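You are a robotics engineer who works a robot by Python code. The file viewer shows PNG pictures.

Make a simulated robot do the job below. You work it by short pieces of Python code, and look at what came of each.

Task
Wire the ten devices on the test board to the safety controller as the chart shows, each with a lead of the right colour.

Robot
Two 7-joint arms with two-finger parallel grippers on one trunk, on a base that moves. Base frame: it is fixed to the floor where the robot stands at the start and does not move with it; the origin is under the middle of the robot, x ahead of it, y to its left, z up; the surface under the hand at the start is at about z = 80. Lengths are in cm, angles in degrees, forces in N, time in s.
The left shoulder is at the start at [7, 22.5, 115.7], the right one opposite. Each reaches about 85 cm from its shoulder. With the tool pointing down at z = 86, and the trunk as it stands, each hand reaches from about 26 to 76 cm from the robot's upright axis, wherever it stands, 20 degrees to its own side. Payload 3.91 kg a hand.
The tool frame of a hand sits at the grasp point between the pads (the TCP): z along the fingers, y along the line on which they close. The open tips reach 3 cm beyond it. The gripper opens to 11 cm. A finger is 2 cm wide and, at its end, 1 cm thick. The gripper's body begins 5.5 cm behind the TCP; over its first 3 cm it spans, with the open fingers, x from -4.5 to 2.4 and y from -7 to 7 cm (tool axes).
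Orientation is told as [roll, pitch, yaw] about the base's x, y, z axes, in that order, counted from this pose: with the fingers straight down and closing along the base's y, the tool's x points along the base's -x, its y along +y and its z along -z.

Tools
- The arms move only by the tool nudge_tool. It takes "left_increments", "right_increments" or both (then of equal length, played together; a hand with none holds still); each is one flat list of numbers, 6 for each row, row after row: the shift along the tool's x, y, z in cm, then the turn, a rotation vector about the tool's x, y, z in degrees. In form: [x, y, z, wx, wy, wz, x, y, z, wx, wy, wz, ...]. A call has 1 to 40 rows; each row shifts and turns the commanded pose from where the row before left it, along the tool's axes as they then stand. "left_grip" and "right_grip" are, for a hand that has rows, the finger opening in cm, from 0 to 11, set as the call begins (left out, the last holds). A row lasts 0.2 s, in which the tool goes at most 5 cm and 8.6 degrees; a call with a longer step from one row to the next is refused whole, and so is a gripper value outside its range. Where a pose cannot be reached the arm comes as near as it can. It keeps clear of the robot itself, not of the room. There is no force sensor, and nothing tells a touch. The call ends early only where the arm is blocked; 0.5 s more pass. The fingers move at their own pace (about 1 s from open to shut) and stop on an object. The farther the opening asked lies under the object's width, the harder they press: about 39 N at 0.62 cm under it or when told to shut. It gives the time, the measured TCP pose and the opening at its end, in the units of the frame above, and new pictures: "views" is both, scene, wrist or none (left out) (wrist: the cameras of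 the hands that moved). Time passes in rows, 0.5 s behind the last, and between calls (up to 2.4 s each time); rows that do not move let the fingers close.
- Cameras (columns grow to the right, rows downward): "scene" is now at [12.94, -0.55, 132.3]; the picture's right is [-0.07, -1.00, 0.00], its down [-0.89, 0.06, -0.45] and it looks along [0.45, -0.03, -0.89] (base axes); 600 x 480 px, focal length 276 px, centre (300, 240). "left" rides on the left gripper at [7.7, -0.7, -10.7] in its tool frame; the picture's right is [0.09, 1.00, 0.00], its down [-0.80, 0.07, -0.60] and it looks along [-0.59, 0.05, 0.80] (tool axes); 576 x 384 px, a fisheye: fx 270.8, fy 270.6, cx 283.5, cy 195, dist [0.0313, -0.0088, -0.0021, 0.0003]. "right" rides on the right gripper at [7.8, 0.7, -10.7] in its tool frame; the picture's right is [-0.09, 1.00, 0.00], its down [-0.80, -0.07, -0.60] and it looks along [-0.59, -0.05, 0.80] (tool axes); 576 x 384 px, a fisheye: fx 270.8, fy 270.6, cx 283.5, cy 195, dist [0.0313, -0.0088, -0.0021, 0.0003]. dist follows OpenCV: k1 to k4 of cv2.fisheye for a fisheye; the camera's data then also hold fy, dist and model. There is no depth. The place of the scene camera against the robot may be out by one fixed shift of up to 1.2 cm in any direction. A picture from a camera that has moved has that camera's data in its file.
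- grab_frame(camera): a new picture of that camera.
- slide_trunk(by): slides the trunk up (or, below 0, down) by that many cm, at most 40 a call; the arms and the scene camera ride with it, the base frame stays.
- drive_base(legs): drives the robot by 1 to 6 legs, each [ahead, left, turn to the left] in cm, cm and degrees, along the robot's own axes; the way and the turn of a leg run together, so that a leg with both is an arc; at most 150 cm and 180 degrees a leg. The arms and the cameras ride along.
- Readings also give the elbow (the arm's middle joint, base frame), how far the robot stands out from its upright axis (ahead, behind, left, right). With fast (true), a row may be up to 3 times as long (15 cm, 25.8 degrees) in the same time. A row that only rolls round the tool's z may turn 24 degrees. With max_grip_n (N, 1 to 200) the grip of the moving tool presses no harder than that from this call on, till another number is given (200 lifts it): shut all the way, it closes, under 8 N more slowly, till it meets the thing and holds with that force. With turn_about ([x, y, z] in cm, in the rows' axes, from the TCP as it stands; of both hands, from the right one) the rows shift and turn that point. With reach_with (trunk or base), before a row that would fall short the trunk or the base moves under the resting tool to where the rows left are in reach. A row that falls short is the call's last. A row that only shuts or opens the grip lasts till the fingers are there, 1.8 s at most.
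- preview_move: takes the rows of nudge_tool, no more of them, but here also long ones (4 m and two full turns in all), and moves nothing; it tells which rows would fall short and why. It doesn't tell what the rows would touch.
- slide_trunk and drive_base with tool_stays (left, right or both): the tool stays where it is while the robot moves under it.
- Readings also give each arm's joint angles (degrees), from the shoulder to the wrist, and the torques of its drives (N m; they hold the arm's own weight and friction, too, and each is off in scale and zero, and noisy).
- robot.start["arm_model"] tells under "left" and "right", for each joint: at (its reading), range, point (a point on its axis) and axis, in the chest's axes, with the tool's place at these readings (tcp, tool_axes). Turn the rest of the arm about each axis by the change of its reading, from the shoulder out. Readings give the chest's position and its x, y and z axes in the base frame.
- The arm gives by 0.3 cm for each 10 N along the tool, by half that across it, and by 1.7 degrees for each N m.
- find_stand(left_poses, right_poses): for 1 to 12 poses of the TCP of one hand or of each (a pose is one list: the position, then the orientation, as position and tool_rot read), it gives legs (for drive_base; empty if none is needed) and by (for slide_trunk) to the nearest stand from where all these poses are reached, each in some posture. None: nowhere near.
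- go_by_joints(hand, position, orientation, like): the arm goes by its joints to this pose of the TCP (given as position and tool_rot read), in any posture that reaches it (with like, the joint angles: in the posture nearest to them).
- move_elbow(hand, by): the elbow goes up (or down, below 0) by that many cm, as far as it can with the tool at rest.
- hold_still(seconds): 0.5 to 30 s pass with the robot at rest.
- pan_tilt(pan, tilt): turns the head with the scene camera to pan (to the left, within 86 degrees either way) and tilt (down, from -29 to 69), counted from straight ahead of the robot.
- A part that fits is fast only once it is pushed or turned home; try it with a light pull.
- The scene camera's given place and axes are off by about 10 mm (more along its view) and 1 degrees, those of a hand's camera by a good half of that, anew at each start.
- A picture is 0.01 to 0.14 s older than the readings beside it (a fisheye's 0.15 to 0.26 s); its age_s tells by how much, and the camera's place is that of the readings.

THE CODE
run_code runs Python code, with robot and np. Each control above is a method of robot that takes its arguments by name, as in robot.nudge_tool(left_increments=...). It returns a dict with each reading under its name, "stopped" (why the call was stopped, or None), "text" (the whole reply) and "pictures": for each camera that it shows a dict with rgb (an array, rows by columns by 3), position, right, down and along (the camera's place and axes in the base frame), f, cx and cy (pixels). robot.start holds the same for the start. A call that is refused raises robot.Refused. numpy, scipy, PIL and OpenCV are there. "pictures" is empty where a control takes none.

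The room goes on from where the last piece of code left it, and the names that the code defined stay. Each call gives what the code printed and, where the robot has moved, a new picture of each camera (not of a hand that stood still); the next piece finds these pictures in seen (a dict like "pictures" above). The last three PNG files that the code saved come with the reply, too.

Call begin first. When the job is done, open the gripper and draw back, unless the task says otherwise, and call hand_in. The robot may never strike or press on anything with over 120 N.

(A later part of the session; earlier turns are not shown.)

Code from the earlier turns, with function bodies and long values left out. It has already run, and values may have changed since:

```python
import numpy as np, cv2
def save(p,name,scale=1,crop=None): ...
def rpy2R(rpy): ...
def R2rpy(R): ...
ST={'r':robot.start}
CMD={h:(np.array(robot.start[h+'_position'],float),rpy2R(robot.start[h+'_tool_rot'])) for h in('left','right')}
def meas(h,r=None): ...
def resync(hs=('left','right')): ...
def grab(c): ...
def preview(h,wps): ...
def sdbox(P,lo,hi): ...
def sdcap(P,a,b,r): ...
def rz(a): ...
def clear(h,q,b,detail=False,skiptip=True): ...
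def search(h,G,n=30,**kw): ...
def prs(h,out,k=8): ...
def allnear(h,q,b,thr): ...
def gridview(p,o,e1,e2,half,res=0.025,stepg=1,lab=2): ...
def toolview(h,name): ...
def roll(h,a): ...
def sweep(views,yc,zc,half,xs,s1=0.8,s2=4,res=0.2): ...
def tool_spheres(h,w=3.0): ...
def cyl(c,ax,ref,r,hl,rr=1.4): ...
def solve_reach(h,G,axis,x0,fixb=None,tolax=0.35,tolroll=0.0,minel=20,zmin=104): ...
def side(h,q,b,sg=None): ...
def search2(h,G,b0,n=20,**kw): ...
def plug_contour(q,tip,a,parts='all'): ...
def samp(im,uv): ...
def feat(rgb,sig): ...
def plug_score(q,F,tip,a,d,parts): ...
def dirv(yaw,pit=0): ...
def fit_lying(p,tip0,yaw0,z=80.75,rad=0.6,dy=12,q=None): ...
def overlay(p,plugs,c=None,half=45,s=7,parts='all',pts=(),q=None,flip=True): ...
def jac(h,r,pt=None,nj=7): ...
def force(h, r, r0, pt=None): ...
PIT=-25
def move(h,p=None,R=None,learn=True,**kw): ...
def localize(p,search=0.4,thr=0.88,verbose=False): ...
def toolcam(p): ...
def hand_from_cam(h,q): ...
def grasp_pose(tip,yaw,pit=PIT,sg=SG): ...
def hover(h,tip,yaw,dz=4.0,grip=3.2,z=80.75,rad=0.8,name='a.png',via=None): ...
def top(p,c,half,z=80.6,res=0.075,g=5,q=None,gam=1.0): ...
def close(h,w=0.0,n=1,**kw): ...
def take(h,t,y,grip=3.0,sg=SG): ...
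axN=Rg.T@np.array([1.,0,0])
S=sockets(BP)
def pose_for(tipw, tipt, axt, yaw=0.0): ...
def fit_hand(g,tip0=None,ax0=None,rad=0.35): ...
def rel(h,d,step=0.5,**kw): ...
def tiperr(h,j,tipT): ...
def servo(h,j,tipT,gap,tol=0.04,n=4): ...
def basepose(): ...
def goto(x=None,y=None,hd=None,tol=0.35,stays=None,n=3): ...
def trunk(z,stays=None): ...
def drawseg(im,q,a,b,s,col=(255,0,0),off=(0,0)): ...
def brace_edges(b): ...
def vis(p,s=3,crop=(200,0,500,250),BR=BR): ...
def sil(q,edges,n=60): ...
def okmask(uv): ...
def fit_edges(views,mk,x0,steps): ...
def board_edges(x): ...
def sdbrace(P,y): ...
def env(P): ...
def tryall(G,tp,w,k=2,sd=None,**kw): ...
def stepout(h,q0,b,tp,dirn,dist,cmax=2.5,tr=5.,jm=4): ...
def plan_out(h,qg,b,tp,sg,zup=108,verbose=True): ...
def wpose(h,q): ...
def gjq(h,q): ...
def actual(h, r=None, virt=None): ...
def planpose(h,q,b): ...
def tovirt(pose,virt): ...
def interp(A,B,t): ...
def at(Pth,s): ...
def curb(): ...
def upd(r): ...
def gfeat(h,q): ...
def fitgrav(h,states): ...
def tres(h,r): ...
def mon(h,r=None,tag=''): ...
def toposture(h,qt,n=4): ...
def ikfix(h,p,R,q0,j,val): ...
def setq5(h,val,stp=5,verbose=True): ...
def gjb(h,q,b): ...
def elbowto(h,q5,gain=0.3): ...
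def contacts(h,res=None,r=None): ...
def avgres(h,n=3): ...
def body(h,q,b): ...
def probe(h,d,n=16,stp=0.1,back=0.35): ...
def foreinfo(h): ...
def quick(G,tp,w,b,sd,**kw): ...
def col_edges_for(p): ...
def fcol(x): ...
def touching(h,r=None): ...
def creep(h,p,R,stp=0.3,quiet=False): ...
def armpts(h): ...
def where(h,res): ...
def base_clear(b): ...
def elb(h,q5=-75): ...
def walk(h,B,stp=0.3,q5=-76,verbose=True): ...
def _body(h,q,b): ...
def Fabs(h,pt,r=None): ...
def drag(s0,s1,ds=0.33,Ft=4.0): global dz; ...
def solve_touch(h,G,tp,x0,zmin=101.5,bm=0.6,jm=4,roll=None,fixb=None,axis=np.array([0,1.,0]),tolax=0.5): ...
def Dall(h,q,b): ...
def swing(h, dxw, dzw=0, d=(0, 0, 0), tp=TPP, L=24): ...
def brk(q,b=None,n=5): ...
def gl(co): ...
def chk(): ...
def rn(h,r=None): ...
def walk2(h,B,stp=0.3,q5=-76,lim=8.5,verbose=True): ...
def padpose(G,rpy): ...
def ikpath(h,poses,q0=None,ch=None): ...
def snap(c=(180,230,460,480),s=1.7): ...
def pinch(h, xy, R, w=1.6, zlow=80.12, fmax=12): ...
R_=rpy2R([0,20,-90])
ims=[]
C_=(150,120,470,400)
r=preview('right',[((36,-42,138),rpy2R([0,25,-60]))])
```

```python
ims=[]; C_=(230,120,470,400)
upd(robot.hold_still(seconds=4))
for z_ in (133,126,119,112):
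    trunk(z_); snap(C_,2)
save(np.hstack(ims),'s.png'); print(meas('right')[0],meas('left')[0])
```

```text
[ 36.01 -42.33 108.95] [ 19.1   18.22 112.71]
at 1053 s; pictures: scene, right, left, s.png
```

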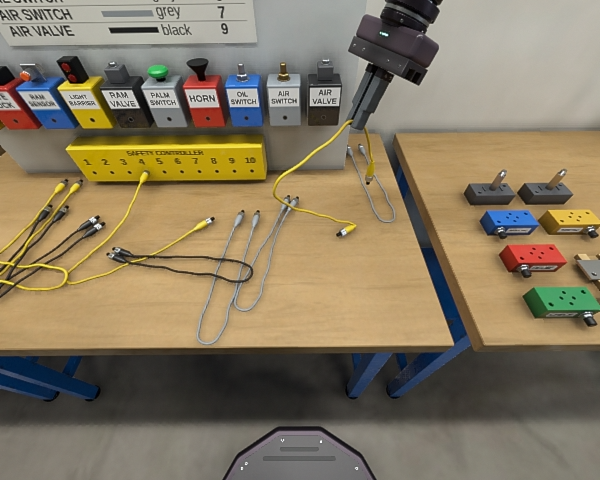

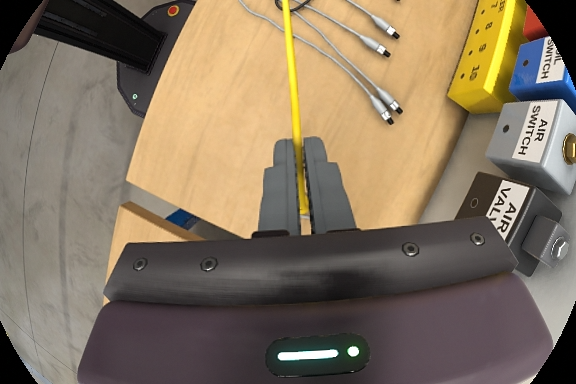

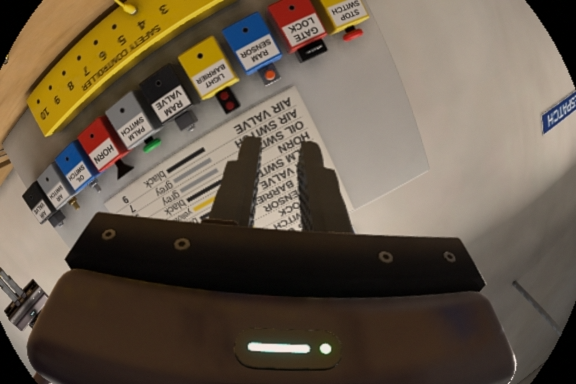

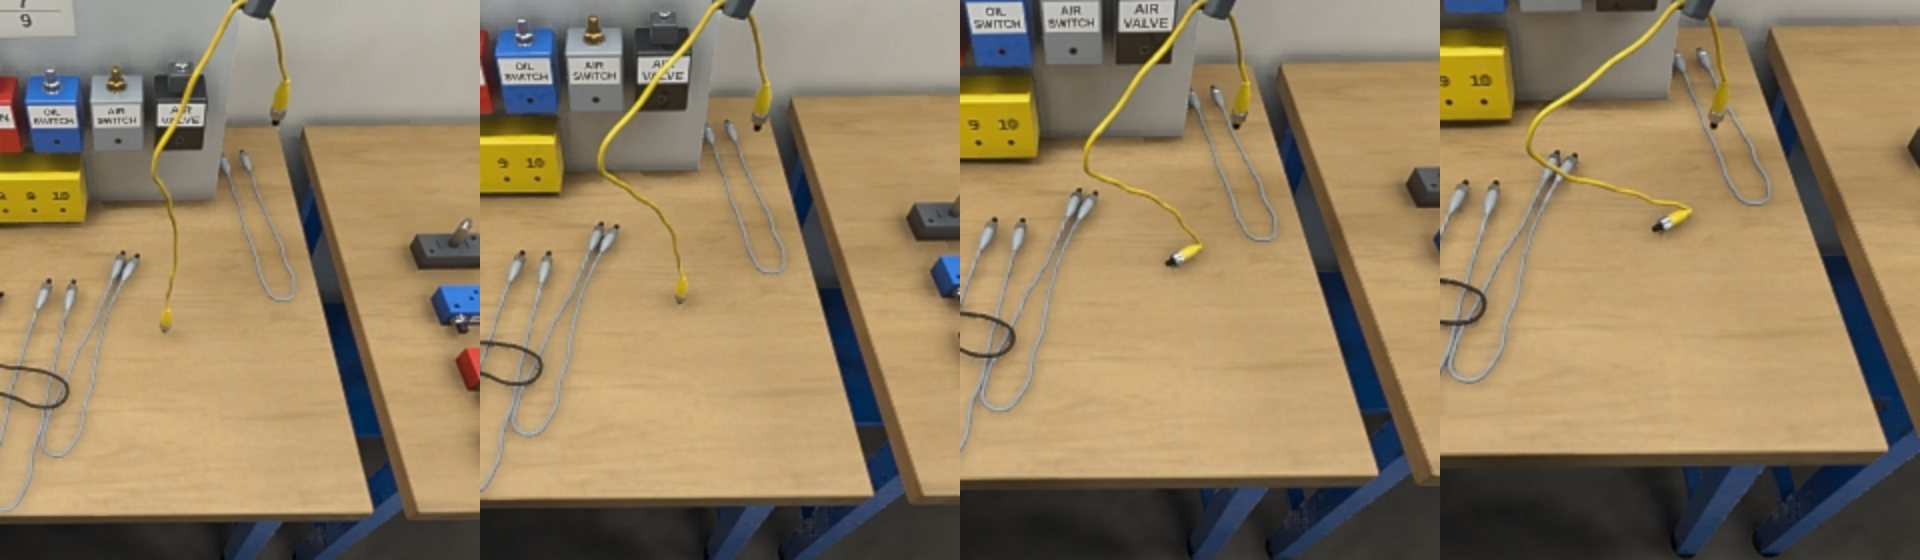

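```python
resync(); ims=[]; C_=(200,120,470,380)
W=[((31,-42,100),[0,20,-55]),((27,-41,92),[0,15,-50]),((25,-41,86),[0,10,-45])]
r=preview('right',W)
if 'fall short' not in r['text']:
    for p_,rp in W: move('right',p_,rp,step=1.0,rstep=3,pad=1); snap(C_,2)
    save(np.hstack(ims),'s.png'); mon('right')
```

```text
every row is in reach
 [ 121   22 -132  100  -50   32 -148] res [ 0.   0.1  0.1  0.1  0.1 -0.   0. ] []
at 1063 s; pictures: scene, right, s.png
```

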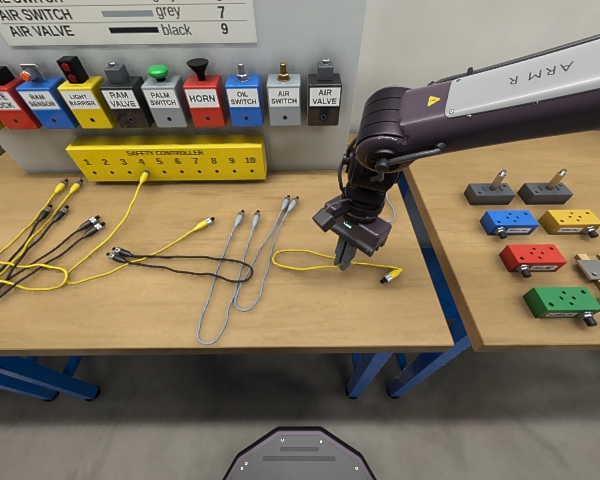

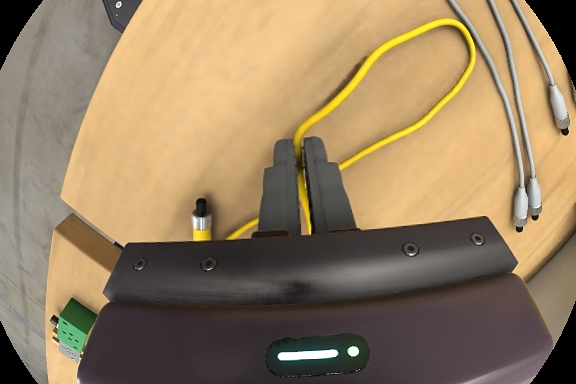

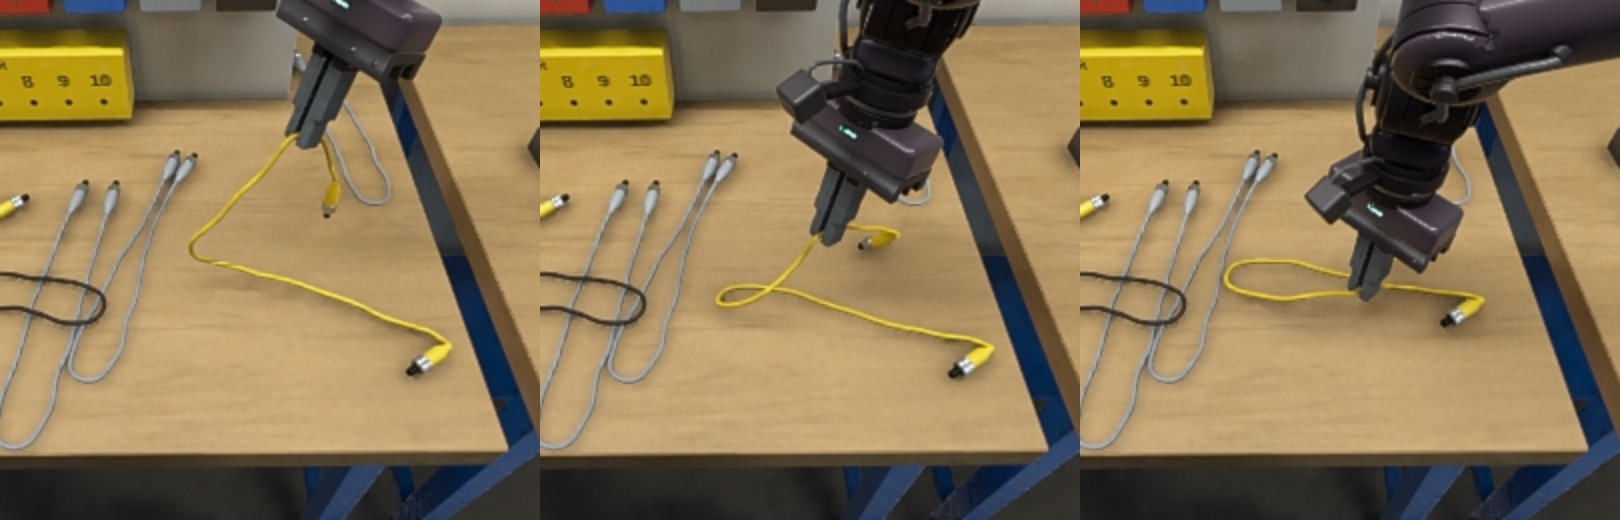

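```python
move('right',(24.5,-41,84.2),[0,10,-45],step=0.8); close('right',3.0,n=3,max_grip_n=200)
move('right',(25,-41,100),[0,10,-50],step=2.5)
trunk(132.6); goto(-22,0,0,n=2)
print(meas('right')[0],meas('left')[0])
qR=[60,65,-72,115,-60,-36,126]
for h in ('left','right'): p,R=wpose(h,np.array(qR,float)); print(h,p,R2rpy(R))
```

```text
base [-21.99  -0.28  -0.4 ]
[ 25.33  -9.84 120.78] [ 19.43  49.41 133.28]
left [ 29.32  24.62 100.88] [ -0.89 -31.62   0.13]
right [ 28.98 -25.46 100.89] [  0.85 -31.62  -0.85]
at 1074 s; pictures: scene, right, left
```

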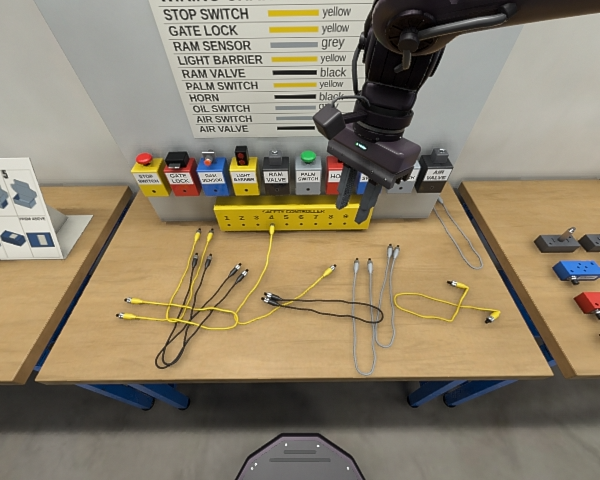

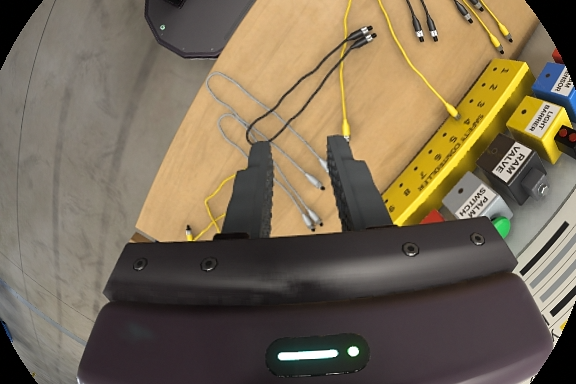

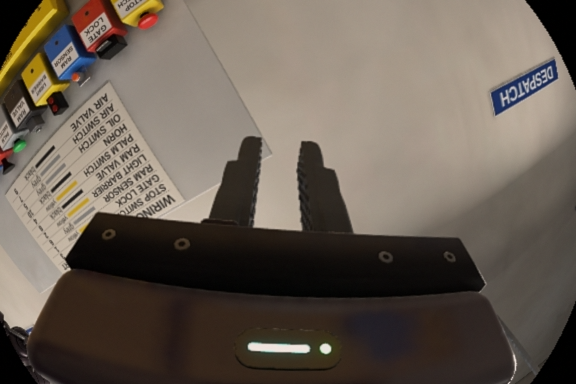

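```python
def jclear(h,q1,n=12):
    r=ST['r']; b_=np.r_[r['robot x, y, heading'],r['chest position'][2]]; q0=np.array(r[h+'_joint angles']); m={}
    for t in np.linspace(0,1,n):
        P_,rad,names,p,R=body(h,q0+(np.array(q1)-q0)*t,b_); E=env(P_)
        for k in ('board','dev','table','cardL','partsR'): m[k]=round(min(m.get(k,99),float((E[k]-rad).min())),1)
    return m
for h in ('right','left'):
    m=jclear(h,qR); print(h,m)
    if min(m.values())>8: gjq(h,np.array(qR,float)); print(ST['r'][h+'_joint angles'])
resync(); r=upd(robot.pan_tilt(pan=0,tilt=52)); gs=grab('scene'); save(top(gs,(35,0),(62,27),res=0.068),'top.png')
```

```text
right {'board': 23.1, 'dev': 19.1, 'table': 18.0, 'cardL': 72.9, 'partsR': 37.1}
[58.7, 65.3, -70.5, 115.8, -60.7, -36.3, 126.2]
left {'board': 27.3, 'dev': 21.2, 'table': 18.2, 'cardL': 26.9, 'partsR': 89.2}
[56.1, 65.3, -67.5, 115.8, -60.9, -36.7, 125.2]
at 1086 s; pictures: scene, right, left, top.png
```

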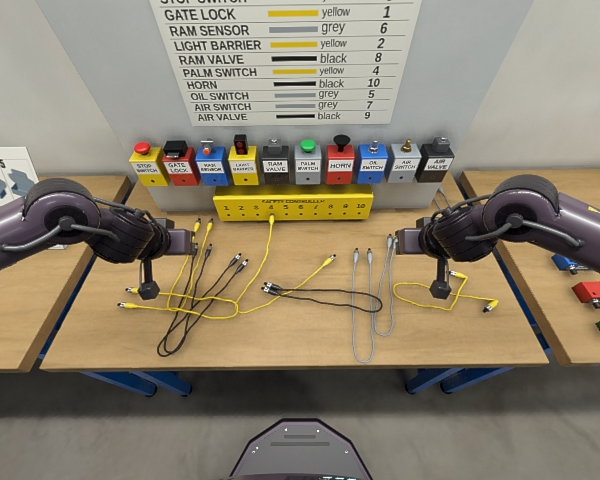

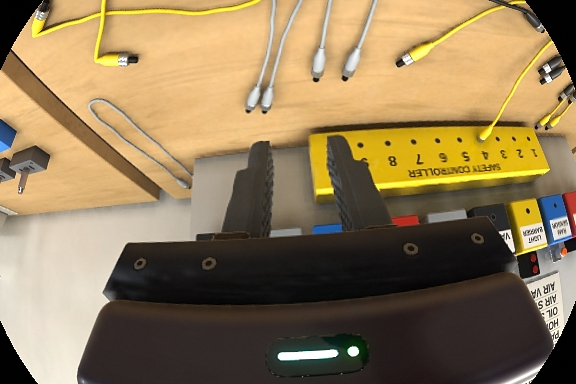

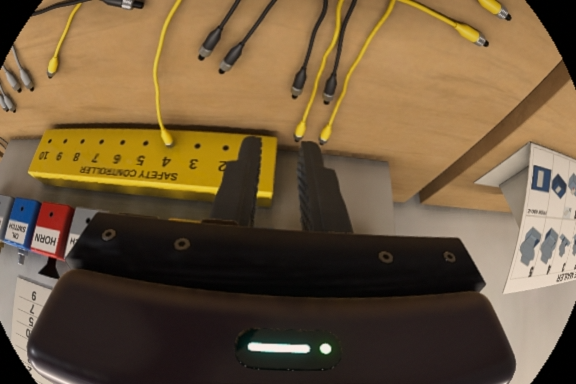

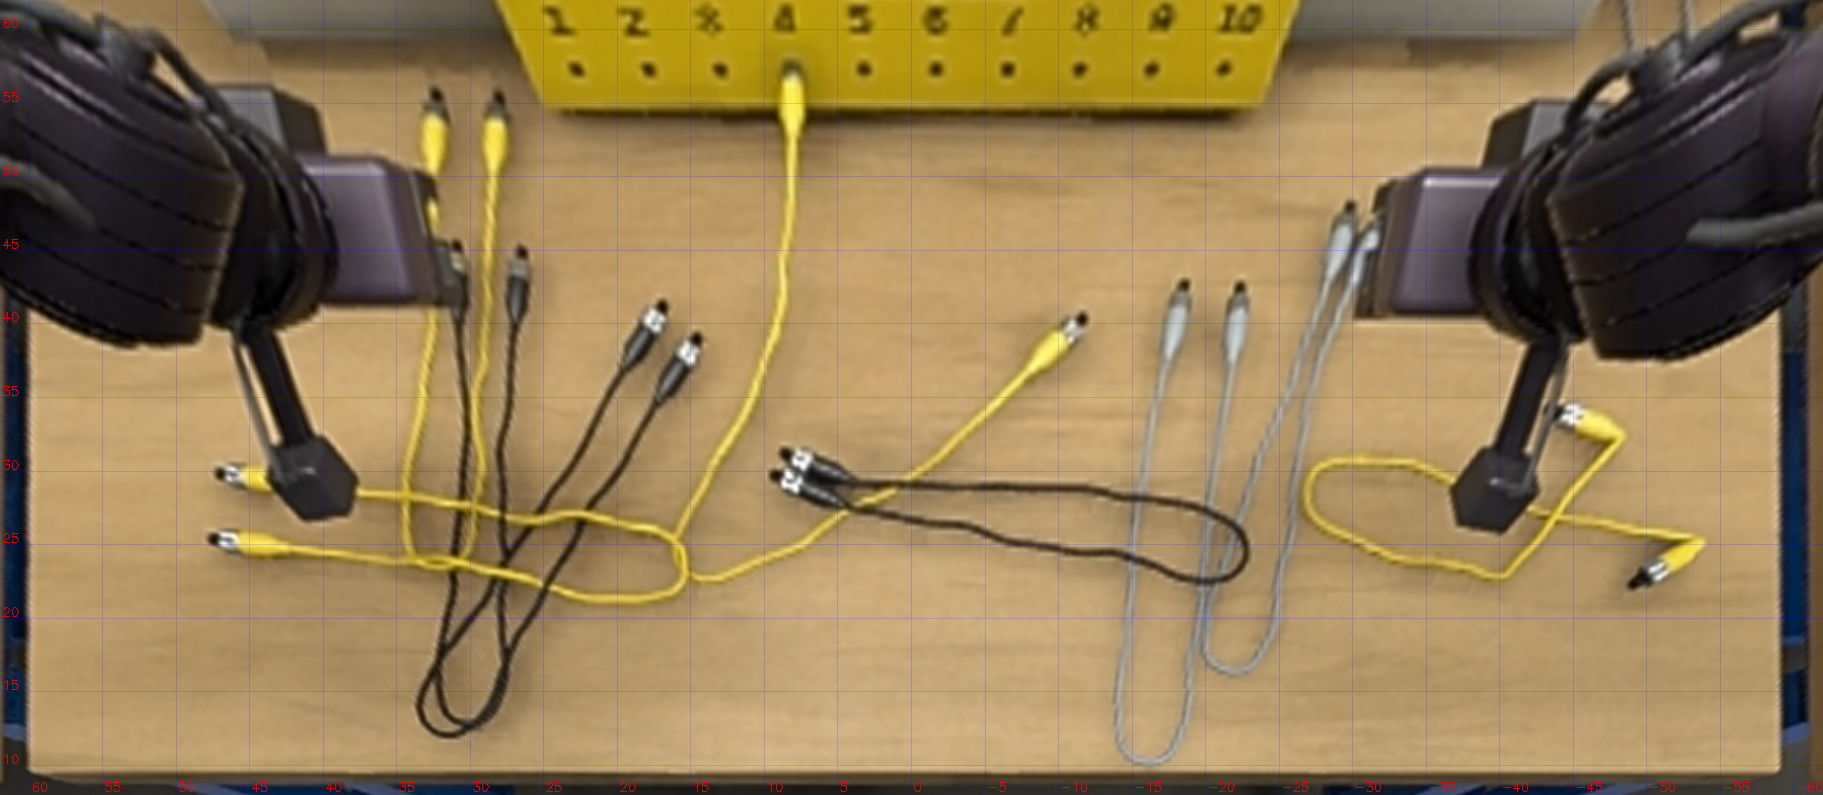

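```python
move('left',(24,30,89),[0,-20,0],grip=9,step=3,pad=2); g1=grab('left'); save(top(g1,(22,29),(10,11),z=80.5,res=0.022,g=2,gam=0.8),'a.png')
move('left',(24,19,89),[0,-20,0],step=3,pad=2); g2=grab('left'); save(top(g2,(24,19),(9,7),z=80.5,res=0.02,g=2,gam=0.8),'b.png')
mon('left')
```

```text
[ 50  52 -77 107 -60 -43 129] res [-0.9  0.2 -0.1 -0.3  0.1  0.1 -0. ] []
at 1088 s; pictures: scene, left, a.png, b.png
```

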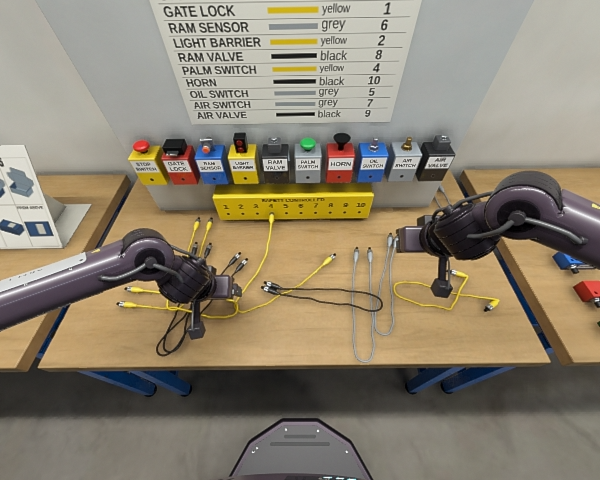

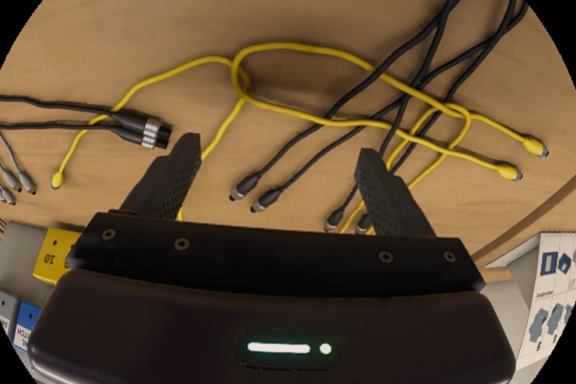

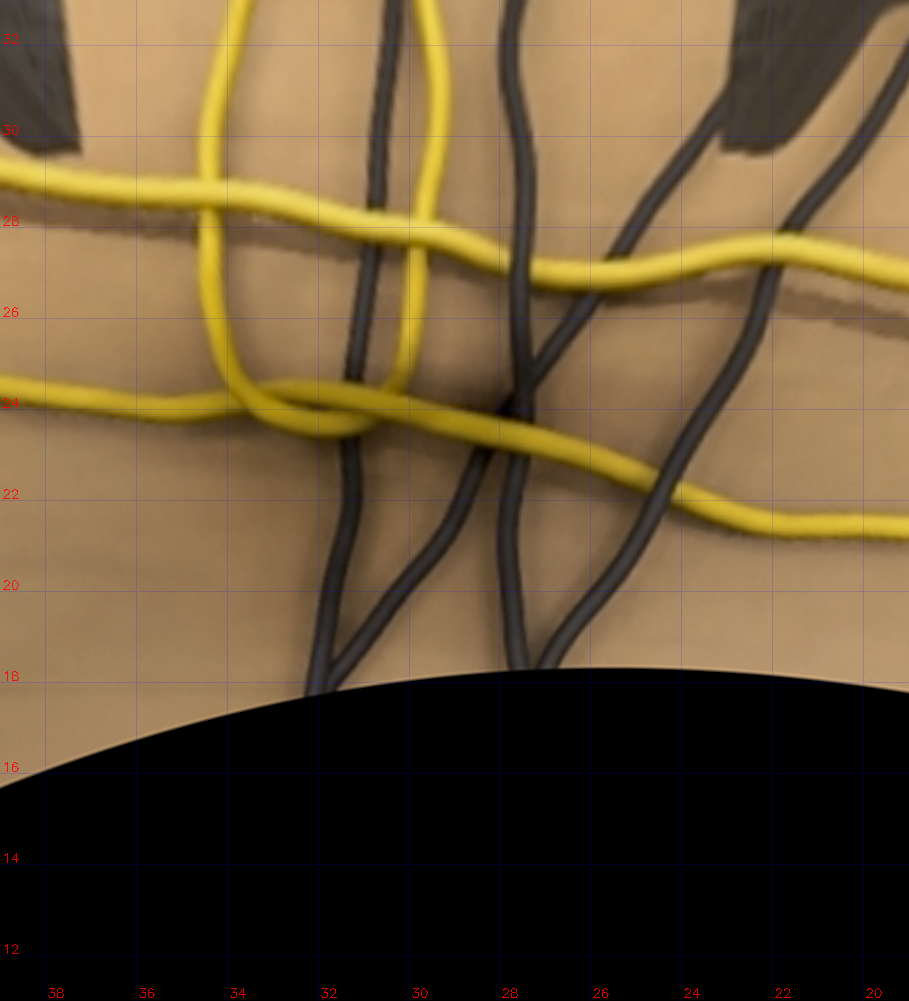

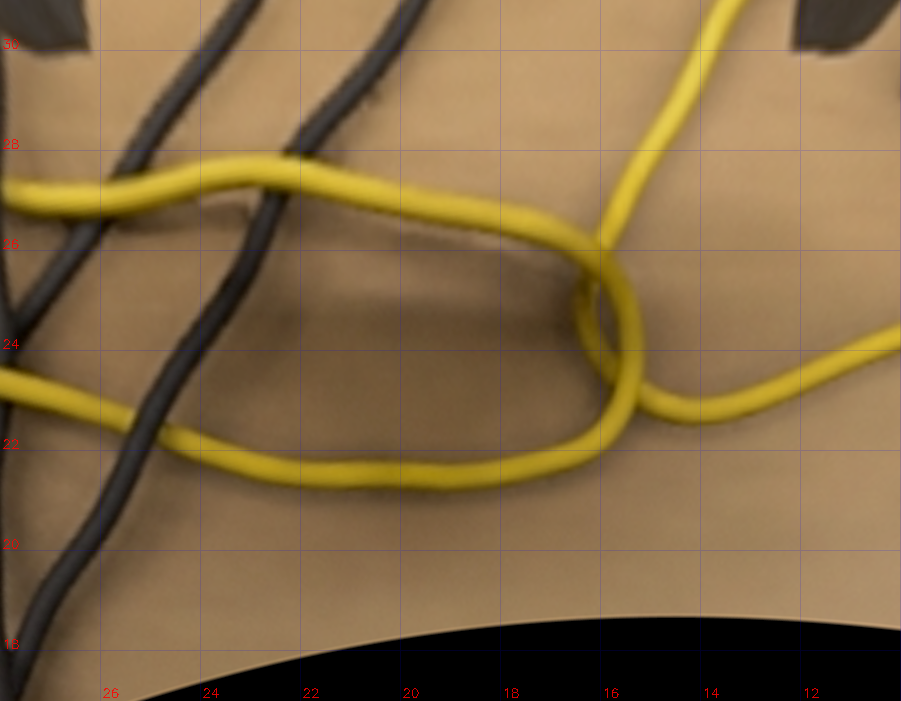

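```python
ex_=np.array([1.,0,0]); TT_={}
def gripfit(h,name='b.png'):
    g=grab(h); t,a,x,s=fit_hand(g); print('in hand: up %.2f side %.2f ang %.1f %.1f score %.2f width %.2f'%(x[0],x[1],np.degrees(x[2]*0.3),np.degrees(x[3]*0.3),s,ST['r'][h+'_width']))
    if name: save(overlay(g,[(t,a)],q=toolcam(g),half=45,s=6),name)
    TT_[h]=t; return t
def approach(h,j,back=2.5,step=2.0,dz=0):
    p,R=pose_for(S[j]-[back,0,-dz],TT_[h],axN); return move(h,p,R,step=step,rstep=5,pad=1)
def push(h,j,fmax=13.5,verbose=False):
    tipT=TT_[h]; servo(h,j,tipT,1.3); e,g,q=servo(h,j,tipT,0.3)
    if g['n']<2 or np.abs(e[1:]).max()>0.12: print('not aligned'); return False
    r0=ST['r']; x=e[0]; log=[]; ok=False
    for i in range(20):
        r=rel(h,[0.15,0,0]); x+=0.15; F=force(h,r,r0,tipT); e,g,q=tiperr(h,j,tipT); log.append('%.2f:%.2f/%.0f'%(x,e[0],-F[0]))
        if F[0]<-fmax and e[0]>0.9 and x-e[0]>0.45: ok=True; break
        if F[0]<-fmax-4 or x>2.5: break
    print(' '.join(log),'| lateral',e[1:].round(2),F[1:].round(1))
    if not ok: print('NOT HOME'); rel(h,[min(e[0]-x+0.1,0),0,0]); return False
    home=e[0]; log=[]; held=False
    for d in [home-x+0.1,-0.2,-0.15,-0.15,-0.15,-0.12,-0.12]:
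        r=rel(h,[d,0,0]); x+=d; F=force(h,r,r0,tipT); e,g,q=tiperr(h,j,tipT); log.append('%.2f:%.2f/%.1f'%(x,e[0],-F[0]))
        if F[0]>3: held=home-e[0]<0.25; break
    print('pull',' '.join(log),'HELD' if held else 'NOT HELD')
    r=rel(h,[home+0.45-x,0,0]); e,g,q=tiperr(h,j,tipT); print('reseat',e.round(2),force(h,r,r0,tipT).round(1)); rel(h,[-0.42,0,0])
    return held
def letgo(h,w=2.8,d=(-1,0,3.5)): close(h,w); rel(h,d,step=1.5)
chk(); move('left',(26,34,102),[0,-30,0],grip=3.0); goto(-17,8,0,n=2)
t,y=hover('right',(42.6,-18.3),-7,via=95)
```

```text
base [-16.64   7.69   0.4 ]
plug [ 43.01 -18.4   80.75] -13.0 score 0.62
at 1096 s; pictures: scene, right, left, a.png
```

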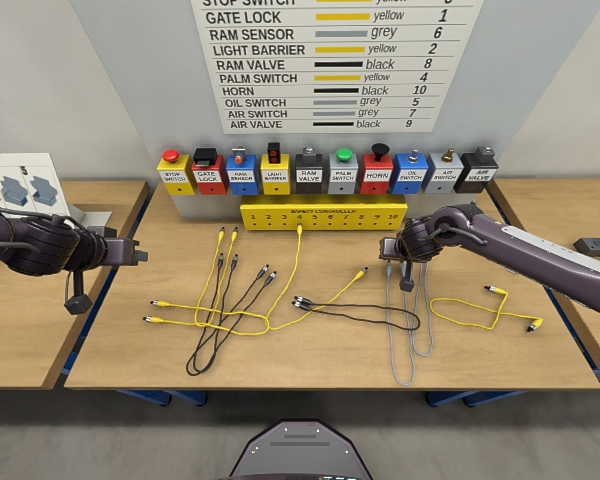

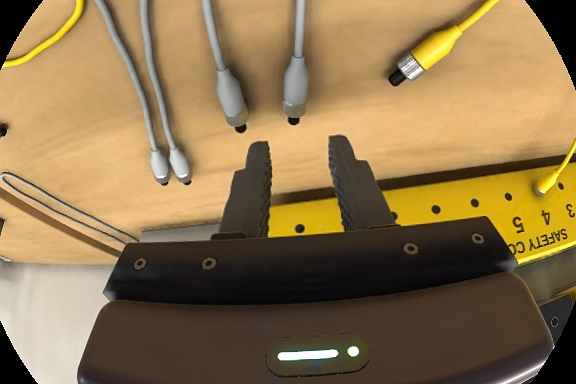

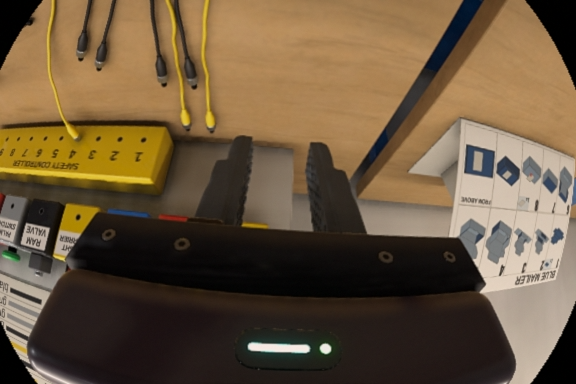

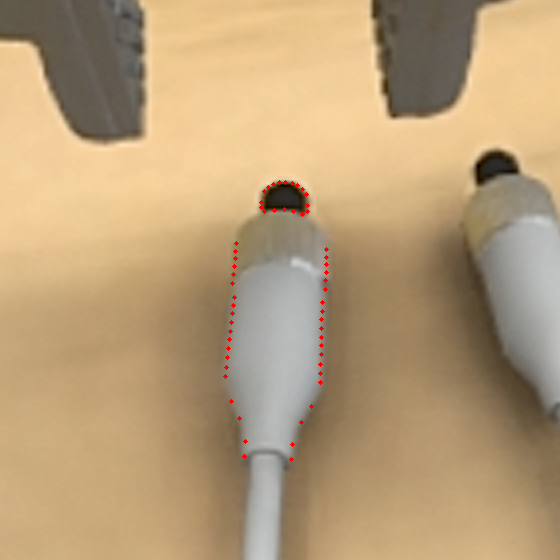

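```python
if take('right',t,y):
    rel('right',[0,0,4],step=1.5,pad=1); gripfit('right')
    move('right',(42,-4,89),[0,PIT,0],step=1.5); approach('right',4); g=grab('right'); q=localize(g,verbose=True); mon('right')
```

```text
at [ 0.01 -0.04 -0.06] width 1.33 F [-0.8 -0.2  1.1]
in hand: up 0.07 side 0.08 ang -0.2 0.1 score 1.09 width 1.33
loc [0, 1, 2, 4, 6, 7, 8, 9] [ 0.04  0.1  -0.16] [-0.04  0.04 -0.07] 0.06
 [ 59  12 -76  54 -49 -40 110] res [-0.4 -0.4  0.2 -0.   0.1  0.1 -0. ] []
at 1105 s; pictures: scene, right, b.png
```

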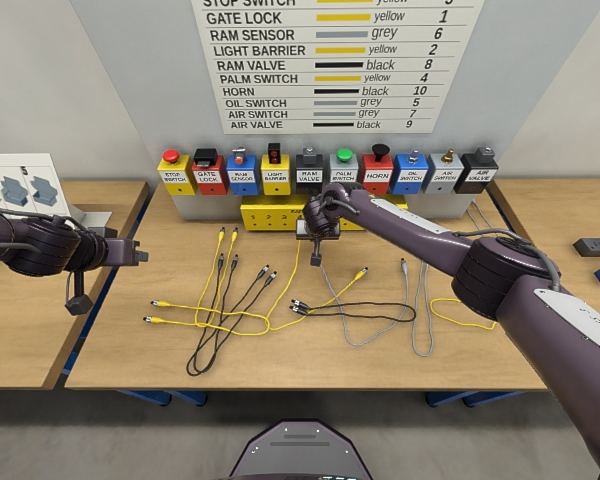

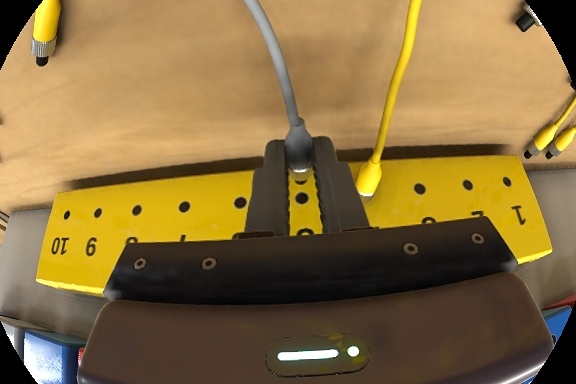

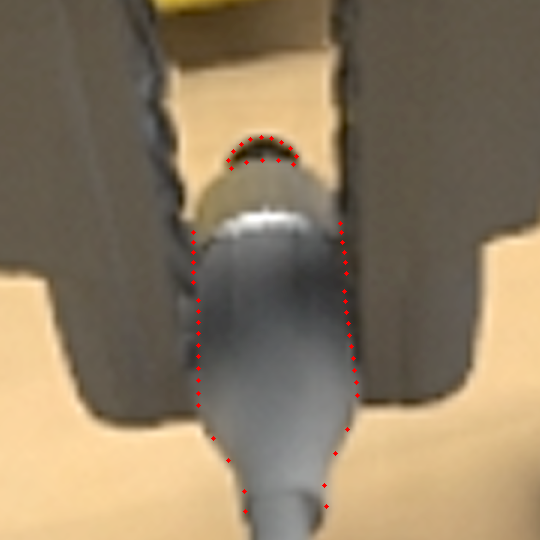

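```python
ok=push('right',4)
g=grab('right'); save(g['rgb'][100:260,200:400],'a.png',4)
if ok: letgo('right')
```

```text
err [-2.51  0.02 -0.07] n 8
  err [-1.33 -0.04  0.06] n 9
  err [-1.33 -0.04  0.03] n 8
  err [-1.3   0.04 -0.02] n 8
  err [-1.3   0.04 -0.02] n 8
  err [-0.55 -0.08  0.  ] n 4
  err [-0.03 -0.02 -0.01] n 8
0.12:0.06/-0 0.27:0.24/1 0.42:0.25/2 0.57:0.42/3 0.72:0.52/3 0.87:0.64/5 1.02:0.69/7 1.17:0.75/9 1.32:0.88/9 1.47:1.08/9 1.62:1.21/9 1.77:1.27/12 1.92:1.27/17 | lateral [ 0.  -0.1] [-2.4 -0.8]
pull 1.37:1.27/6.5 1.17:1.27/2.9 1.02:1.27/-1.5 0.87:1.27/-5.5 HELD
reseat [ 1.27 -0.   -0.1 ] [-11.7  -1.7  -0.7]
at 1121 s; pictures: scene, right, a.png
```

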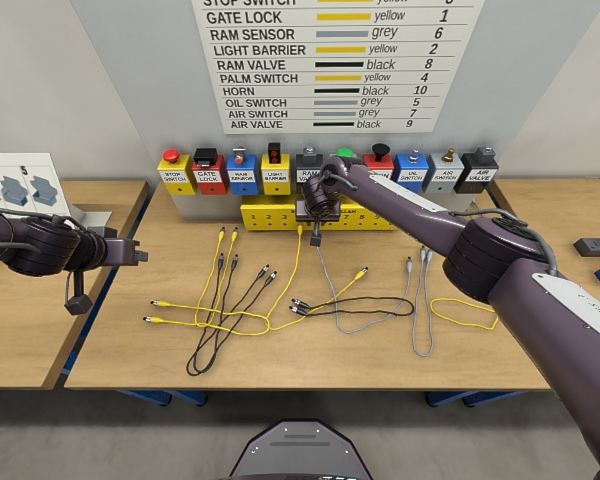

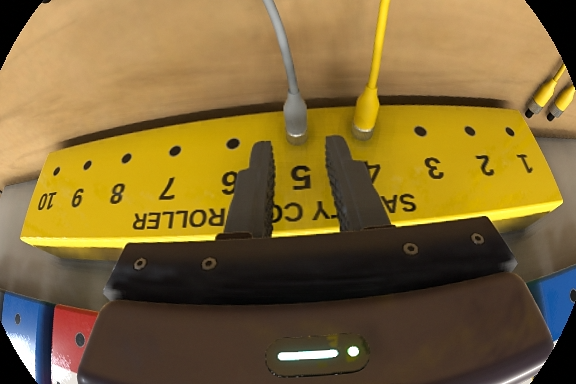

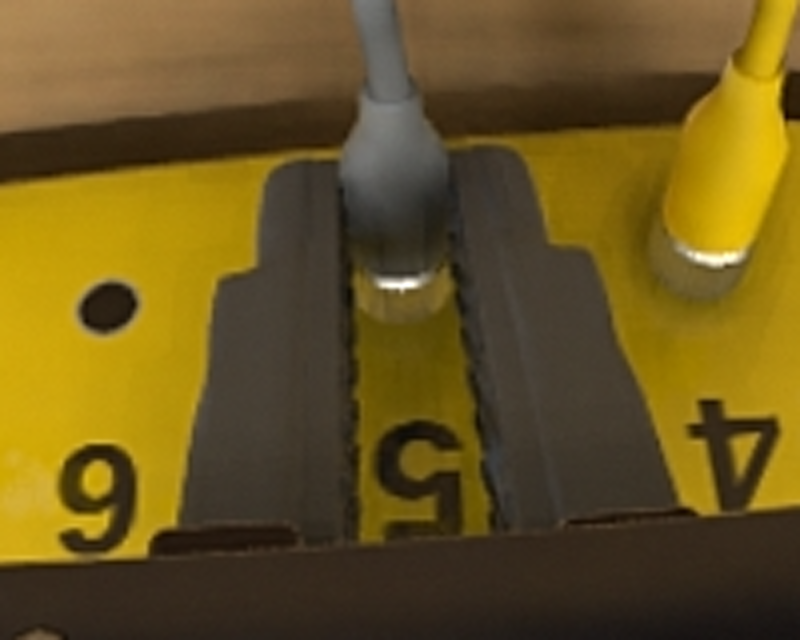

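```python
DONE={3:'yellow mid',4:'grey1'}
move('right',(44,0,95),[0,PIT,0]); move('right',(42,-28,95),[0,PIT,-10],grip=7); move('right',(42,-28,89),[0,-15,-10],pad=2)
g=grab('right'); save(top(g,(38,-27),(9,13),z=80.6,res=0.026,g=2),'a.png')
```

```text
at 1127 s; pictures: scene, right, a.png
```

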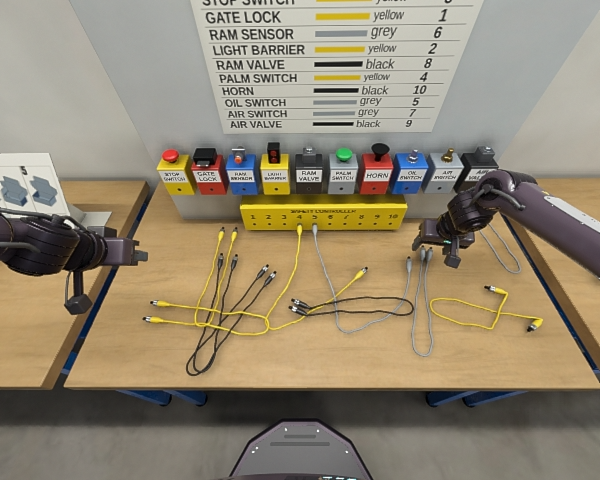

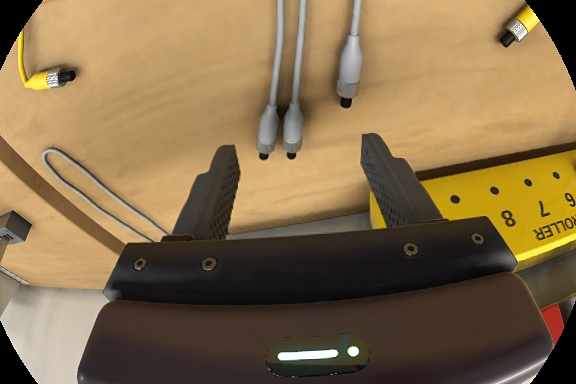

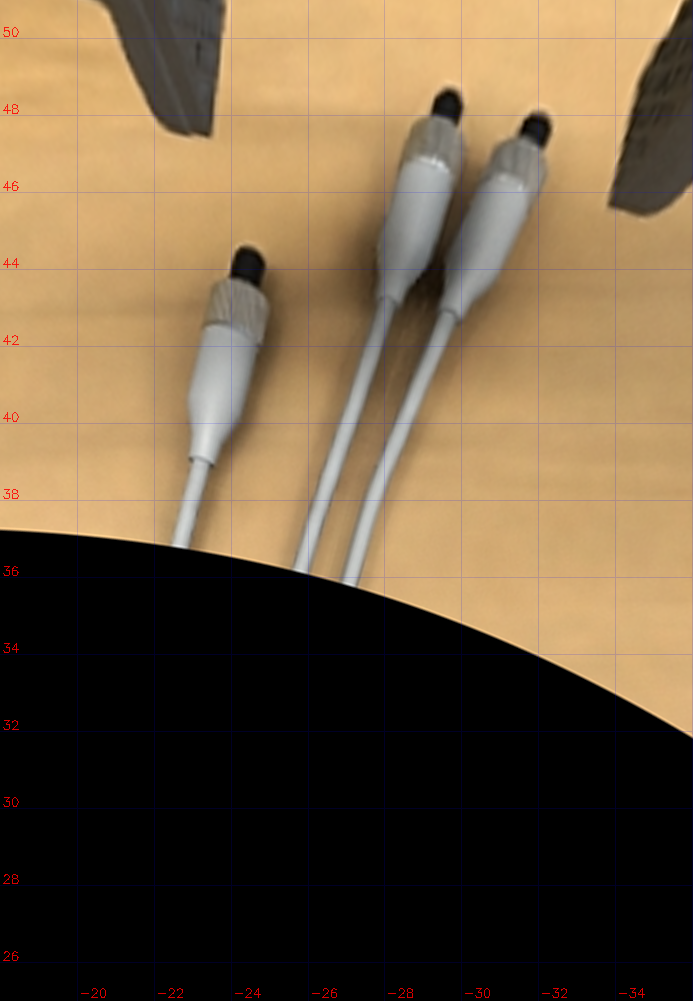

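```python
tl,yl,s1=fit_lying(g,(48.3,-29.6),-17,rad=0.4,dy=8); tr,yr,s2=fit_lying(g,(47.7,-31.9),-24,rad=0.4,dy=8); print(tl,yl,s1,tr,yr,s2)
Rg=rpy2R([0,0,-21]); c_=tr+0.2*dirv(yr)
move('right',np.r_[c_[:2],87],Rg,grip=1.5,pad=1); g=grab('right'); tr,yr,s2=fit_lying(g,tr,yr,rad=0.4,dy=4); print(tr,yr,s2); c_=tr+0.2*dirv(yr)
save(overlay(g,[(tr,dirv(yr))],half=60,s=5),'b.png')
if pinch('right',c_[:2],Rg,w=1.5,zlow=80.3,fmax=10):
    move('right',CMD['right'][0]+[0.5,-4.5,0.2],rpy2R([0,0,-15]),step=0.8); close('right',2.2,max_grip_n=200); rel('right',[-3,2,6],step=2,pad=2)
    g=grab('right'); save(top(g,(43,-30),(10,8),z=80.6,res=0.026,g=2),'a.png')
```

```text
[ 48.23 -29.65  80.75] -16.559589212031838 0.6387365203479239 [ 47.61 -31.93  80.75] -25.04220967757263 0.6071635123143749
[ 47.58 -31.95  80.75] -24.897342034319365 0.6381583910300538
STOPPED None ['right hand out of reach, approached as far as the arm can: row 1 (row 1: the arm is stretched; short by 1.0 cm and 0.0 degrees)']
Traceback (most recent call last):
  File "code177", line 5, in <module>
    if pinch('right',c_[:2],Rg,w=1.5,zlow=80.3,fmax=10):
       ~~~~~^^^^^^^^^^^^^^^^^^^^^^^^^^^^^^^^^^^^^^^^^^^
  File "code159", line 5, in pinch
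    move(h,p+[0,0,2.0],R,grip=w); r0=move(h,p+[0,0,0.9],R); r=move(h,p+[0,0,0.3],R,step=0.4); r=move(h,p,R,step=0.3,learn=False); F=force(h,r,r0)
                                     ~~~~^^^^^^^^^^^^^^^^^
  File "code49", line 4, in move
    prev=ST['r'][h+'_position']; r=_move(h,p,R,**kw)
                                   ~~~~~^^^^^^^^^^^^
  File "code9", line 14, in move
    print('STOPPED',r['stopped'],odd); resync([h]); raise RuntimeError('move stopped')
                                                    ^^^^^^^^^^^^^^^^^^^^^^^^^^^^^^^^^^
RuntimeError: move stopped
at 1132 s; pictures: scene, right, b.png
```

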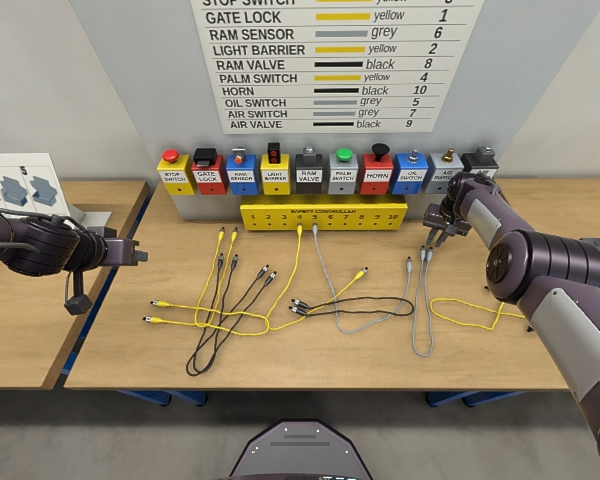

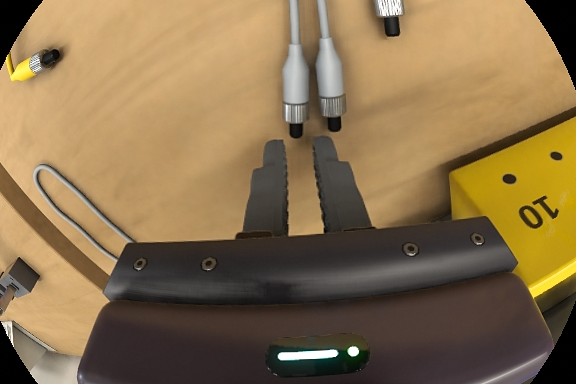

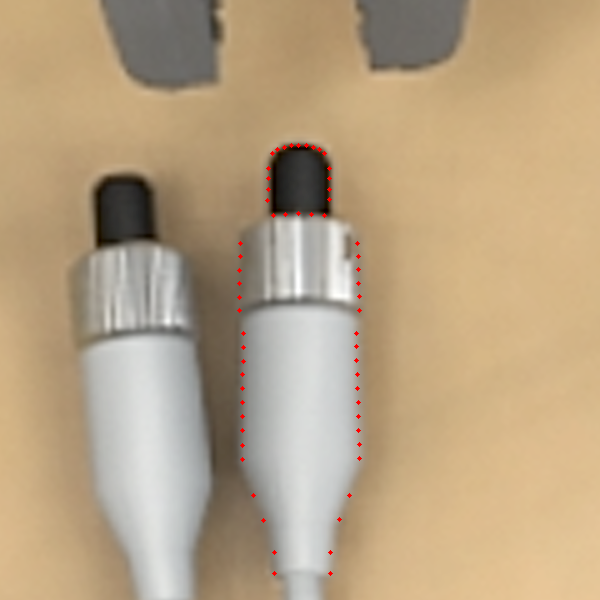

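```python
mon('right'); rel('right',[-3,0,3],step=2)
goto(-13,-6,None,stays='right',n=1); mon('right'); print(meas('left')[0])
move('right',np.r_[c_[:2],87],Rg,grip=1.5,pad=1); mon('right')
g=grab('right'); tr,yr,s2=fit_lying(g,tr,yr,rad=0.6,dy=4); print(tr,yr,s2); c_=tr+0.2*dirv(yr)
if min(list(actual('right').values())+[9])>0.8 and pinch('right',c_[:2],Rg,w=1.5,zlow=80.3,fmax=10):
    move('right',CMD['right'][0]+[-0.5,-4.5,0.2],rpy2R([0,0,-15]),step=0.8); mon('right'); close('right',2.2,max_grip_n=200); rel('right',[-3,2,6],step=2,pad=2)
    g=grab('right'); save(top(g,(43,-30),(10,8),z=80.6,res=0.026,g=2),'a.png')
```

```text
[ 59  15   8   9  -2 -69   6] res [-0.  -0.2  0.1  0.4 -0.  -0.1  0. ] [('dev-body', 1.82), ('dev-j6', 1.84), ('dev-box', 2.07)]
base [-13.49  -6.34   0.3 ]
 [ 26   2   6  70 -11 -95  26] res [ 0.1 -0.4 -0.1 -0.2  0.1  0.1  0. ] []
[ 33.82  28.53 101.97]
 [ 33   3   4  57 -10 -90  26] res [-0.5 -0.4  0.5  0.3 -0.1 -0.1  0. ] [('dev-box', 0.97), ('dev-body', 1.35), ('dev-j6', 2.13)]
[ 47.58 -32.06  80.75] -25.26457854587101 0.6346665312611292
down [-0.03 -0.09 -0.04] [-0.7 -0.1 -0.3]
width 0.72
 [ 34   7   8  50 -14 -83  19] res [-0.8  0.6 -0.2  0.4 -0.  -0.1  0. ] [('dev-flange', 2.81), ('dev-j6', 2.89)]
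at 1147 s; pictures: scene, right, left, a.png
```

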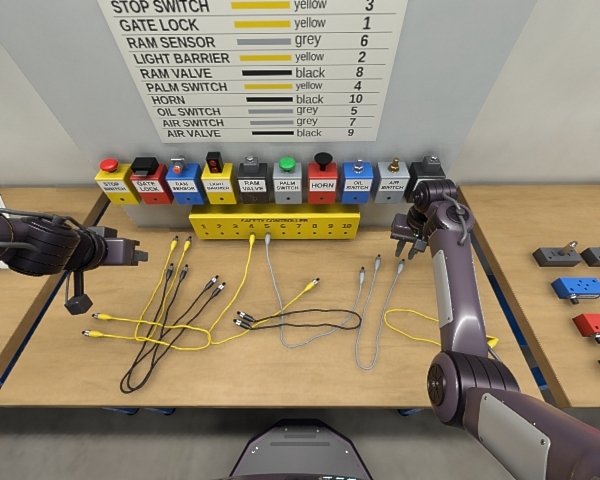

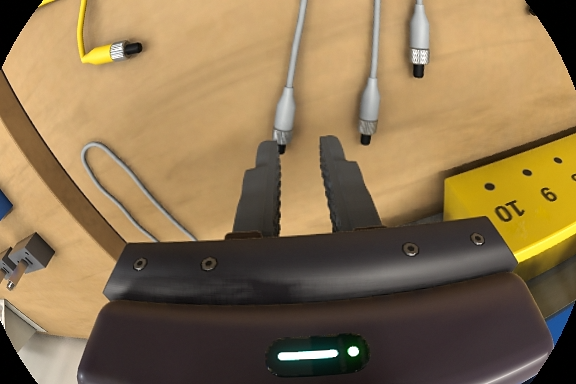

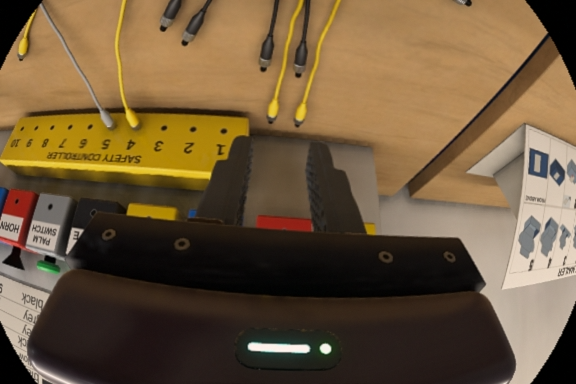

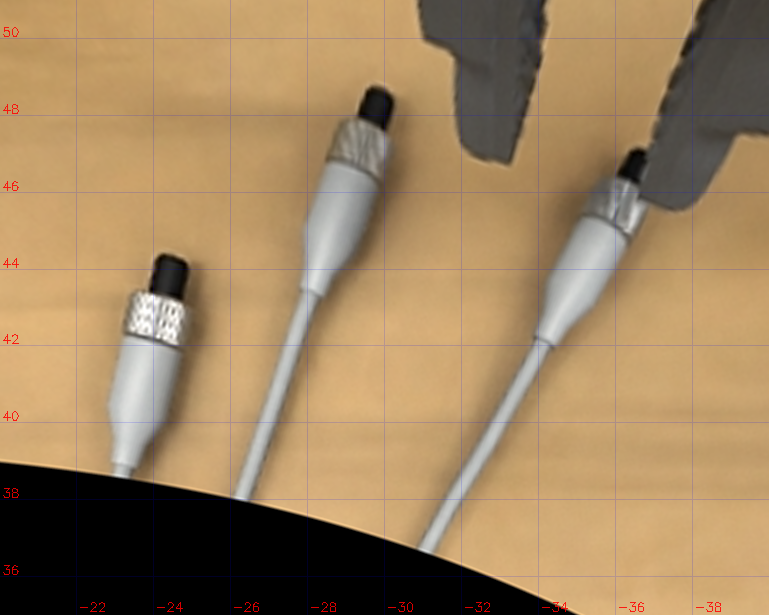

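```python
t,y=hover('right',(48.3,-29.8),-17); mon('right')
if take('right',t,y):
    rel('right',[-1,0,4],step=1.5,pad=1); gripfit('right')
    move('right',(44,-12,89),[0,PIT,0],step=1.5); approach('right',6); g=grab('right'); q=localize(g,verbose=True); mon('right')
```

```text
plug [ 48.81 -30.03  80.75] -19.1 score 0.58
 [ 14  11 -12  84  -4 -72  34] res [-0.7 -0.4  0.5  0.  -0.1  0.  -0. ] []
at [0.01 0.04 0.  ] width 1.38 F [-0.5  0.5  2.1]
in hand: up -0.15 side 0.10 ang 0.1 -0.1 score 1.07 width 1.38
loc [1, 2, 6, 7, 8, 9] [ 0.13  0.02 -0.08] [-0.13  0.01 -0.01] 0.19
 [ 27  -2 -36  67   2 -70  35] res [-0.2 -0.6 -0.1 -0.2  0.1  0.  -0. ] []
at 1157 s; pictures: scene, right, a.png, b.png
```

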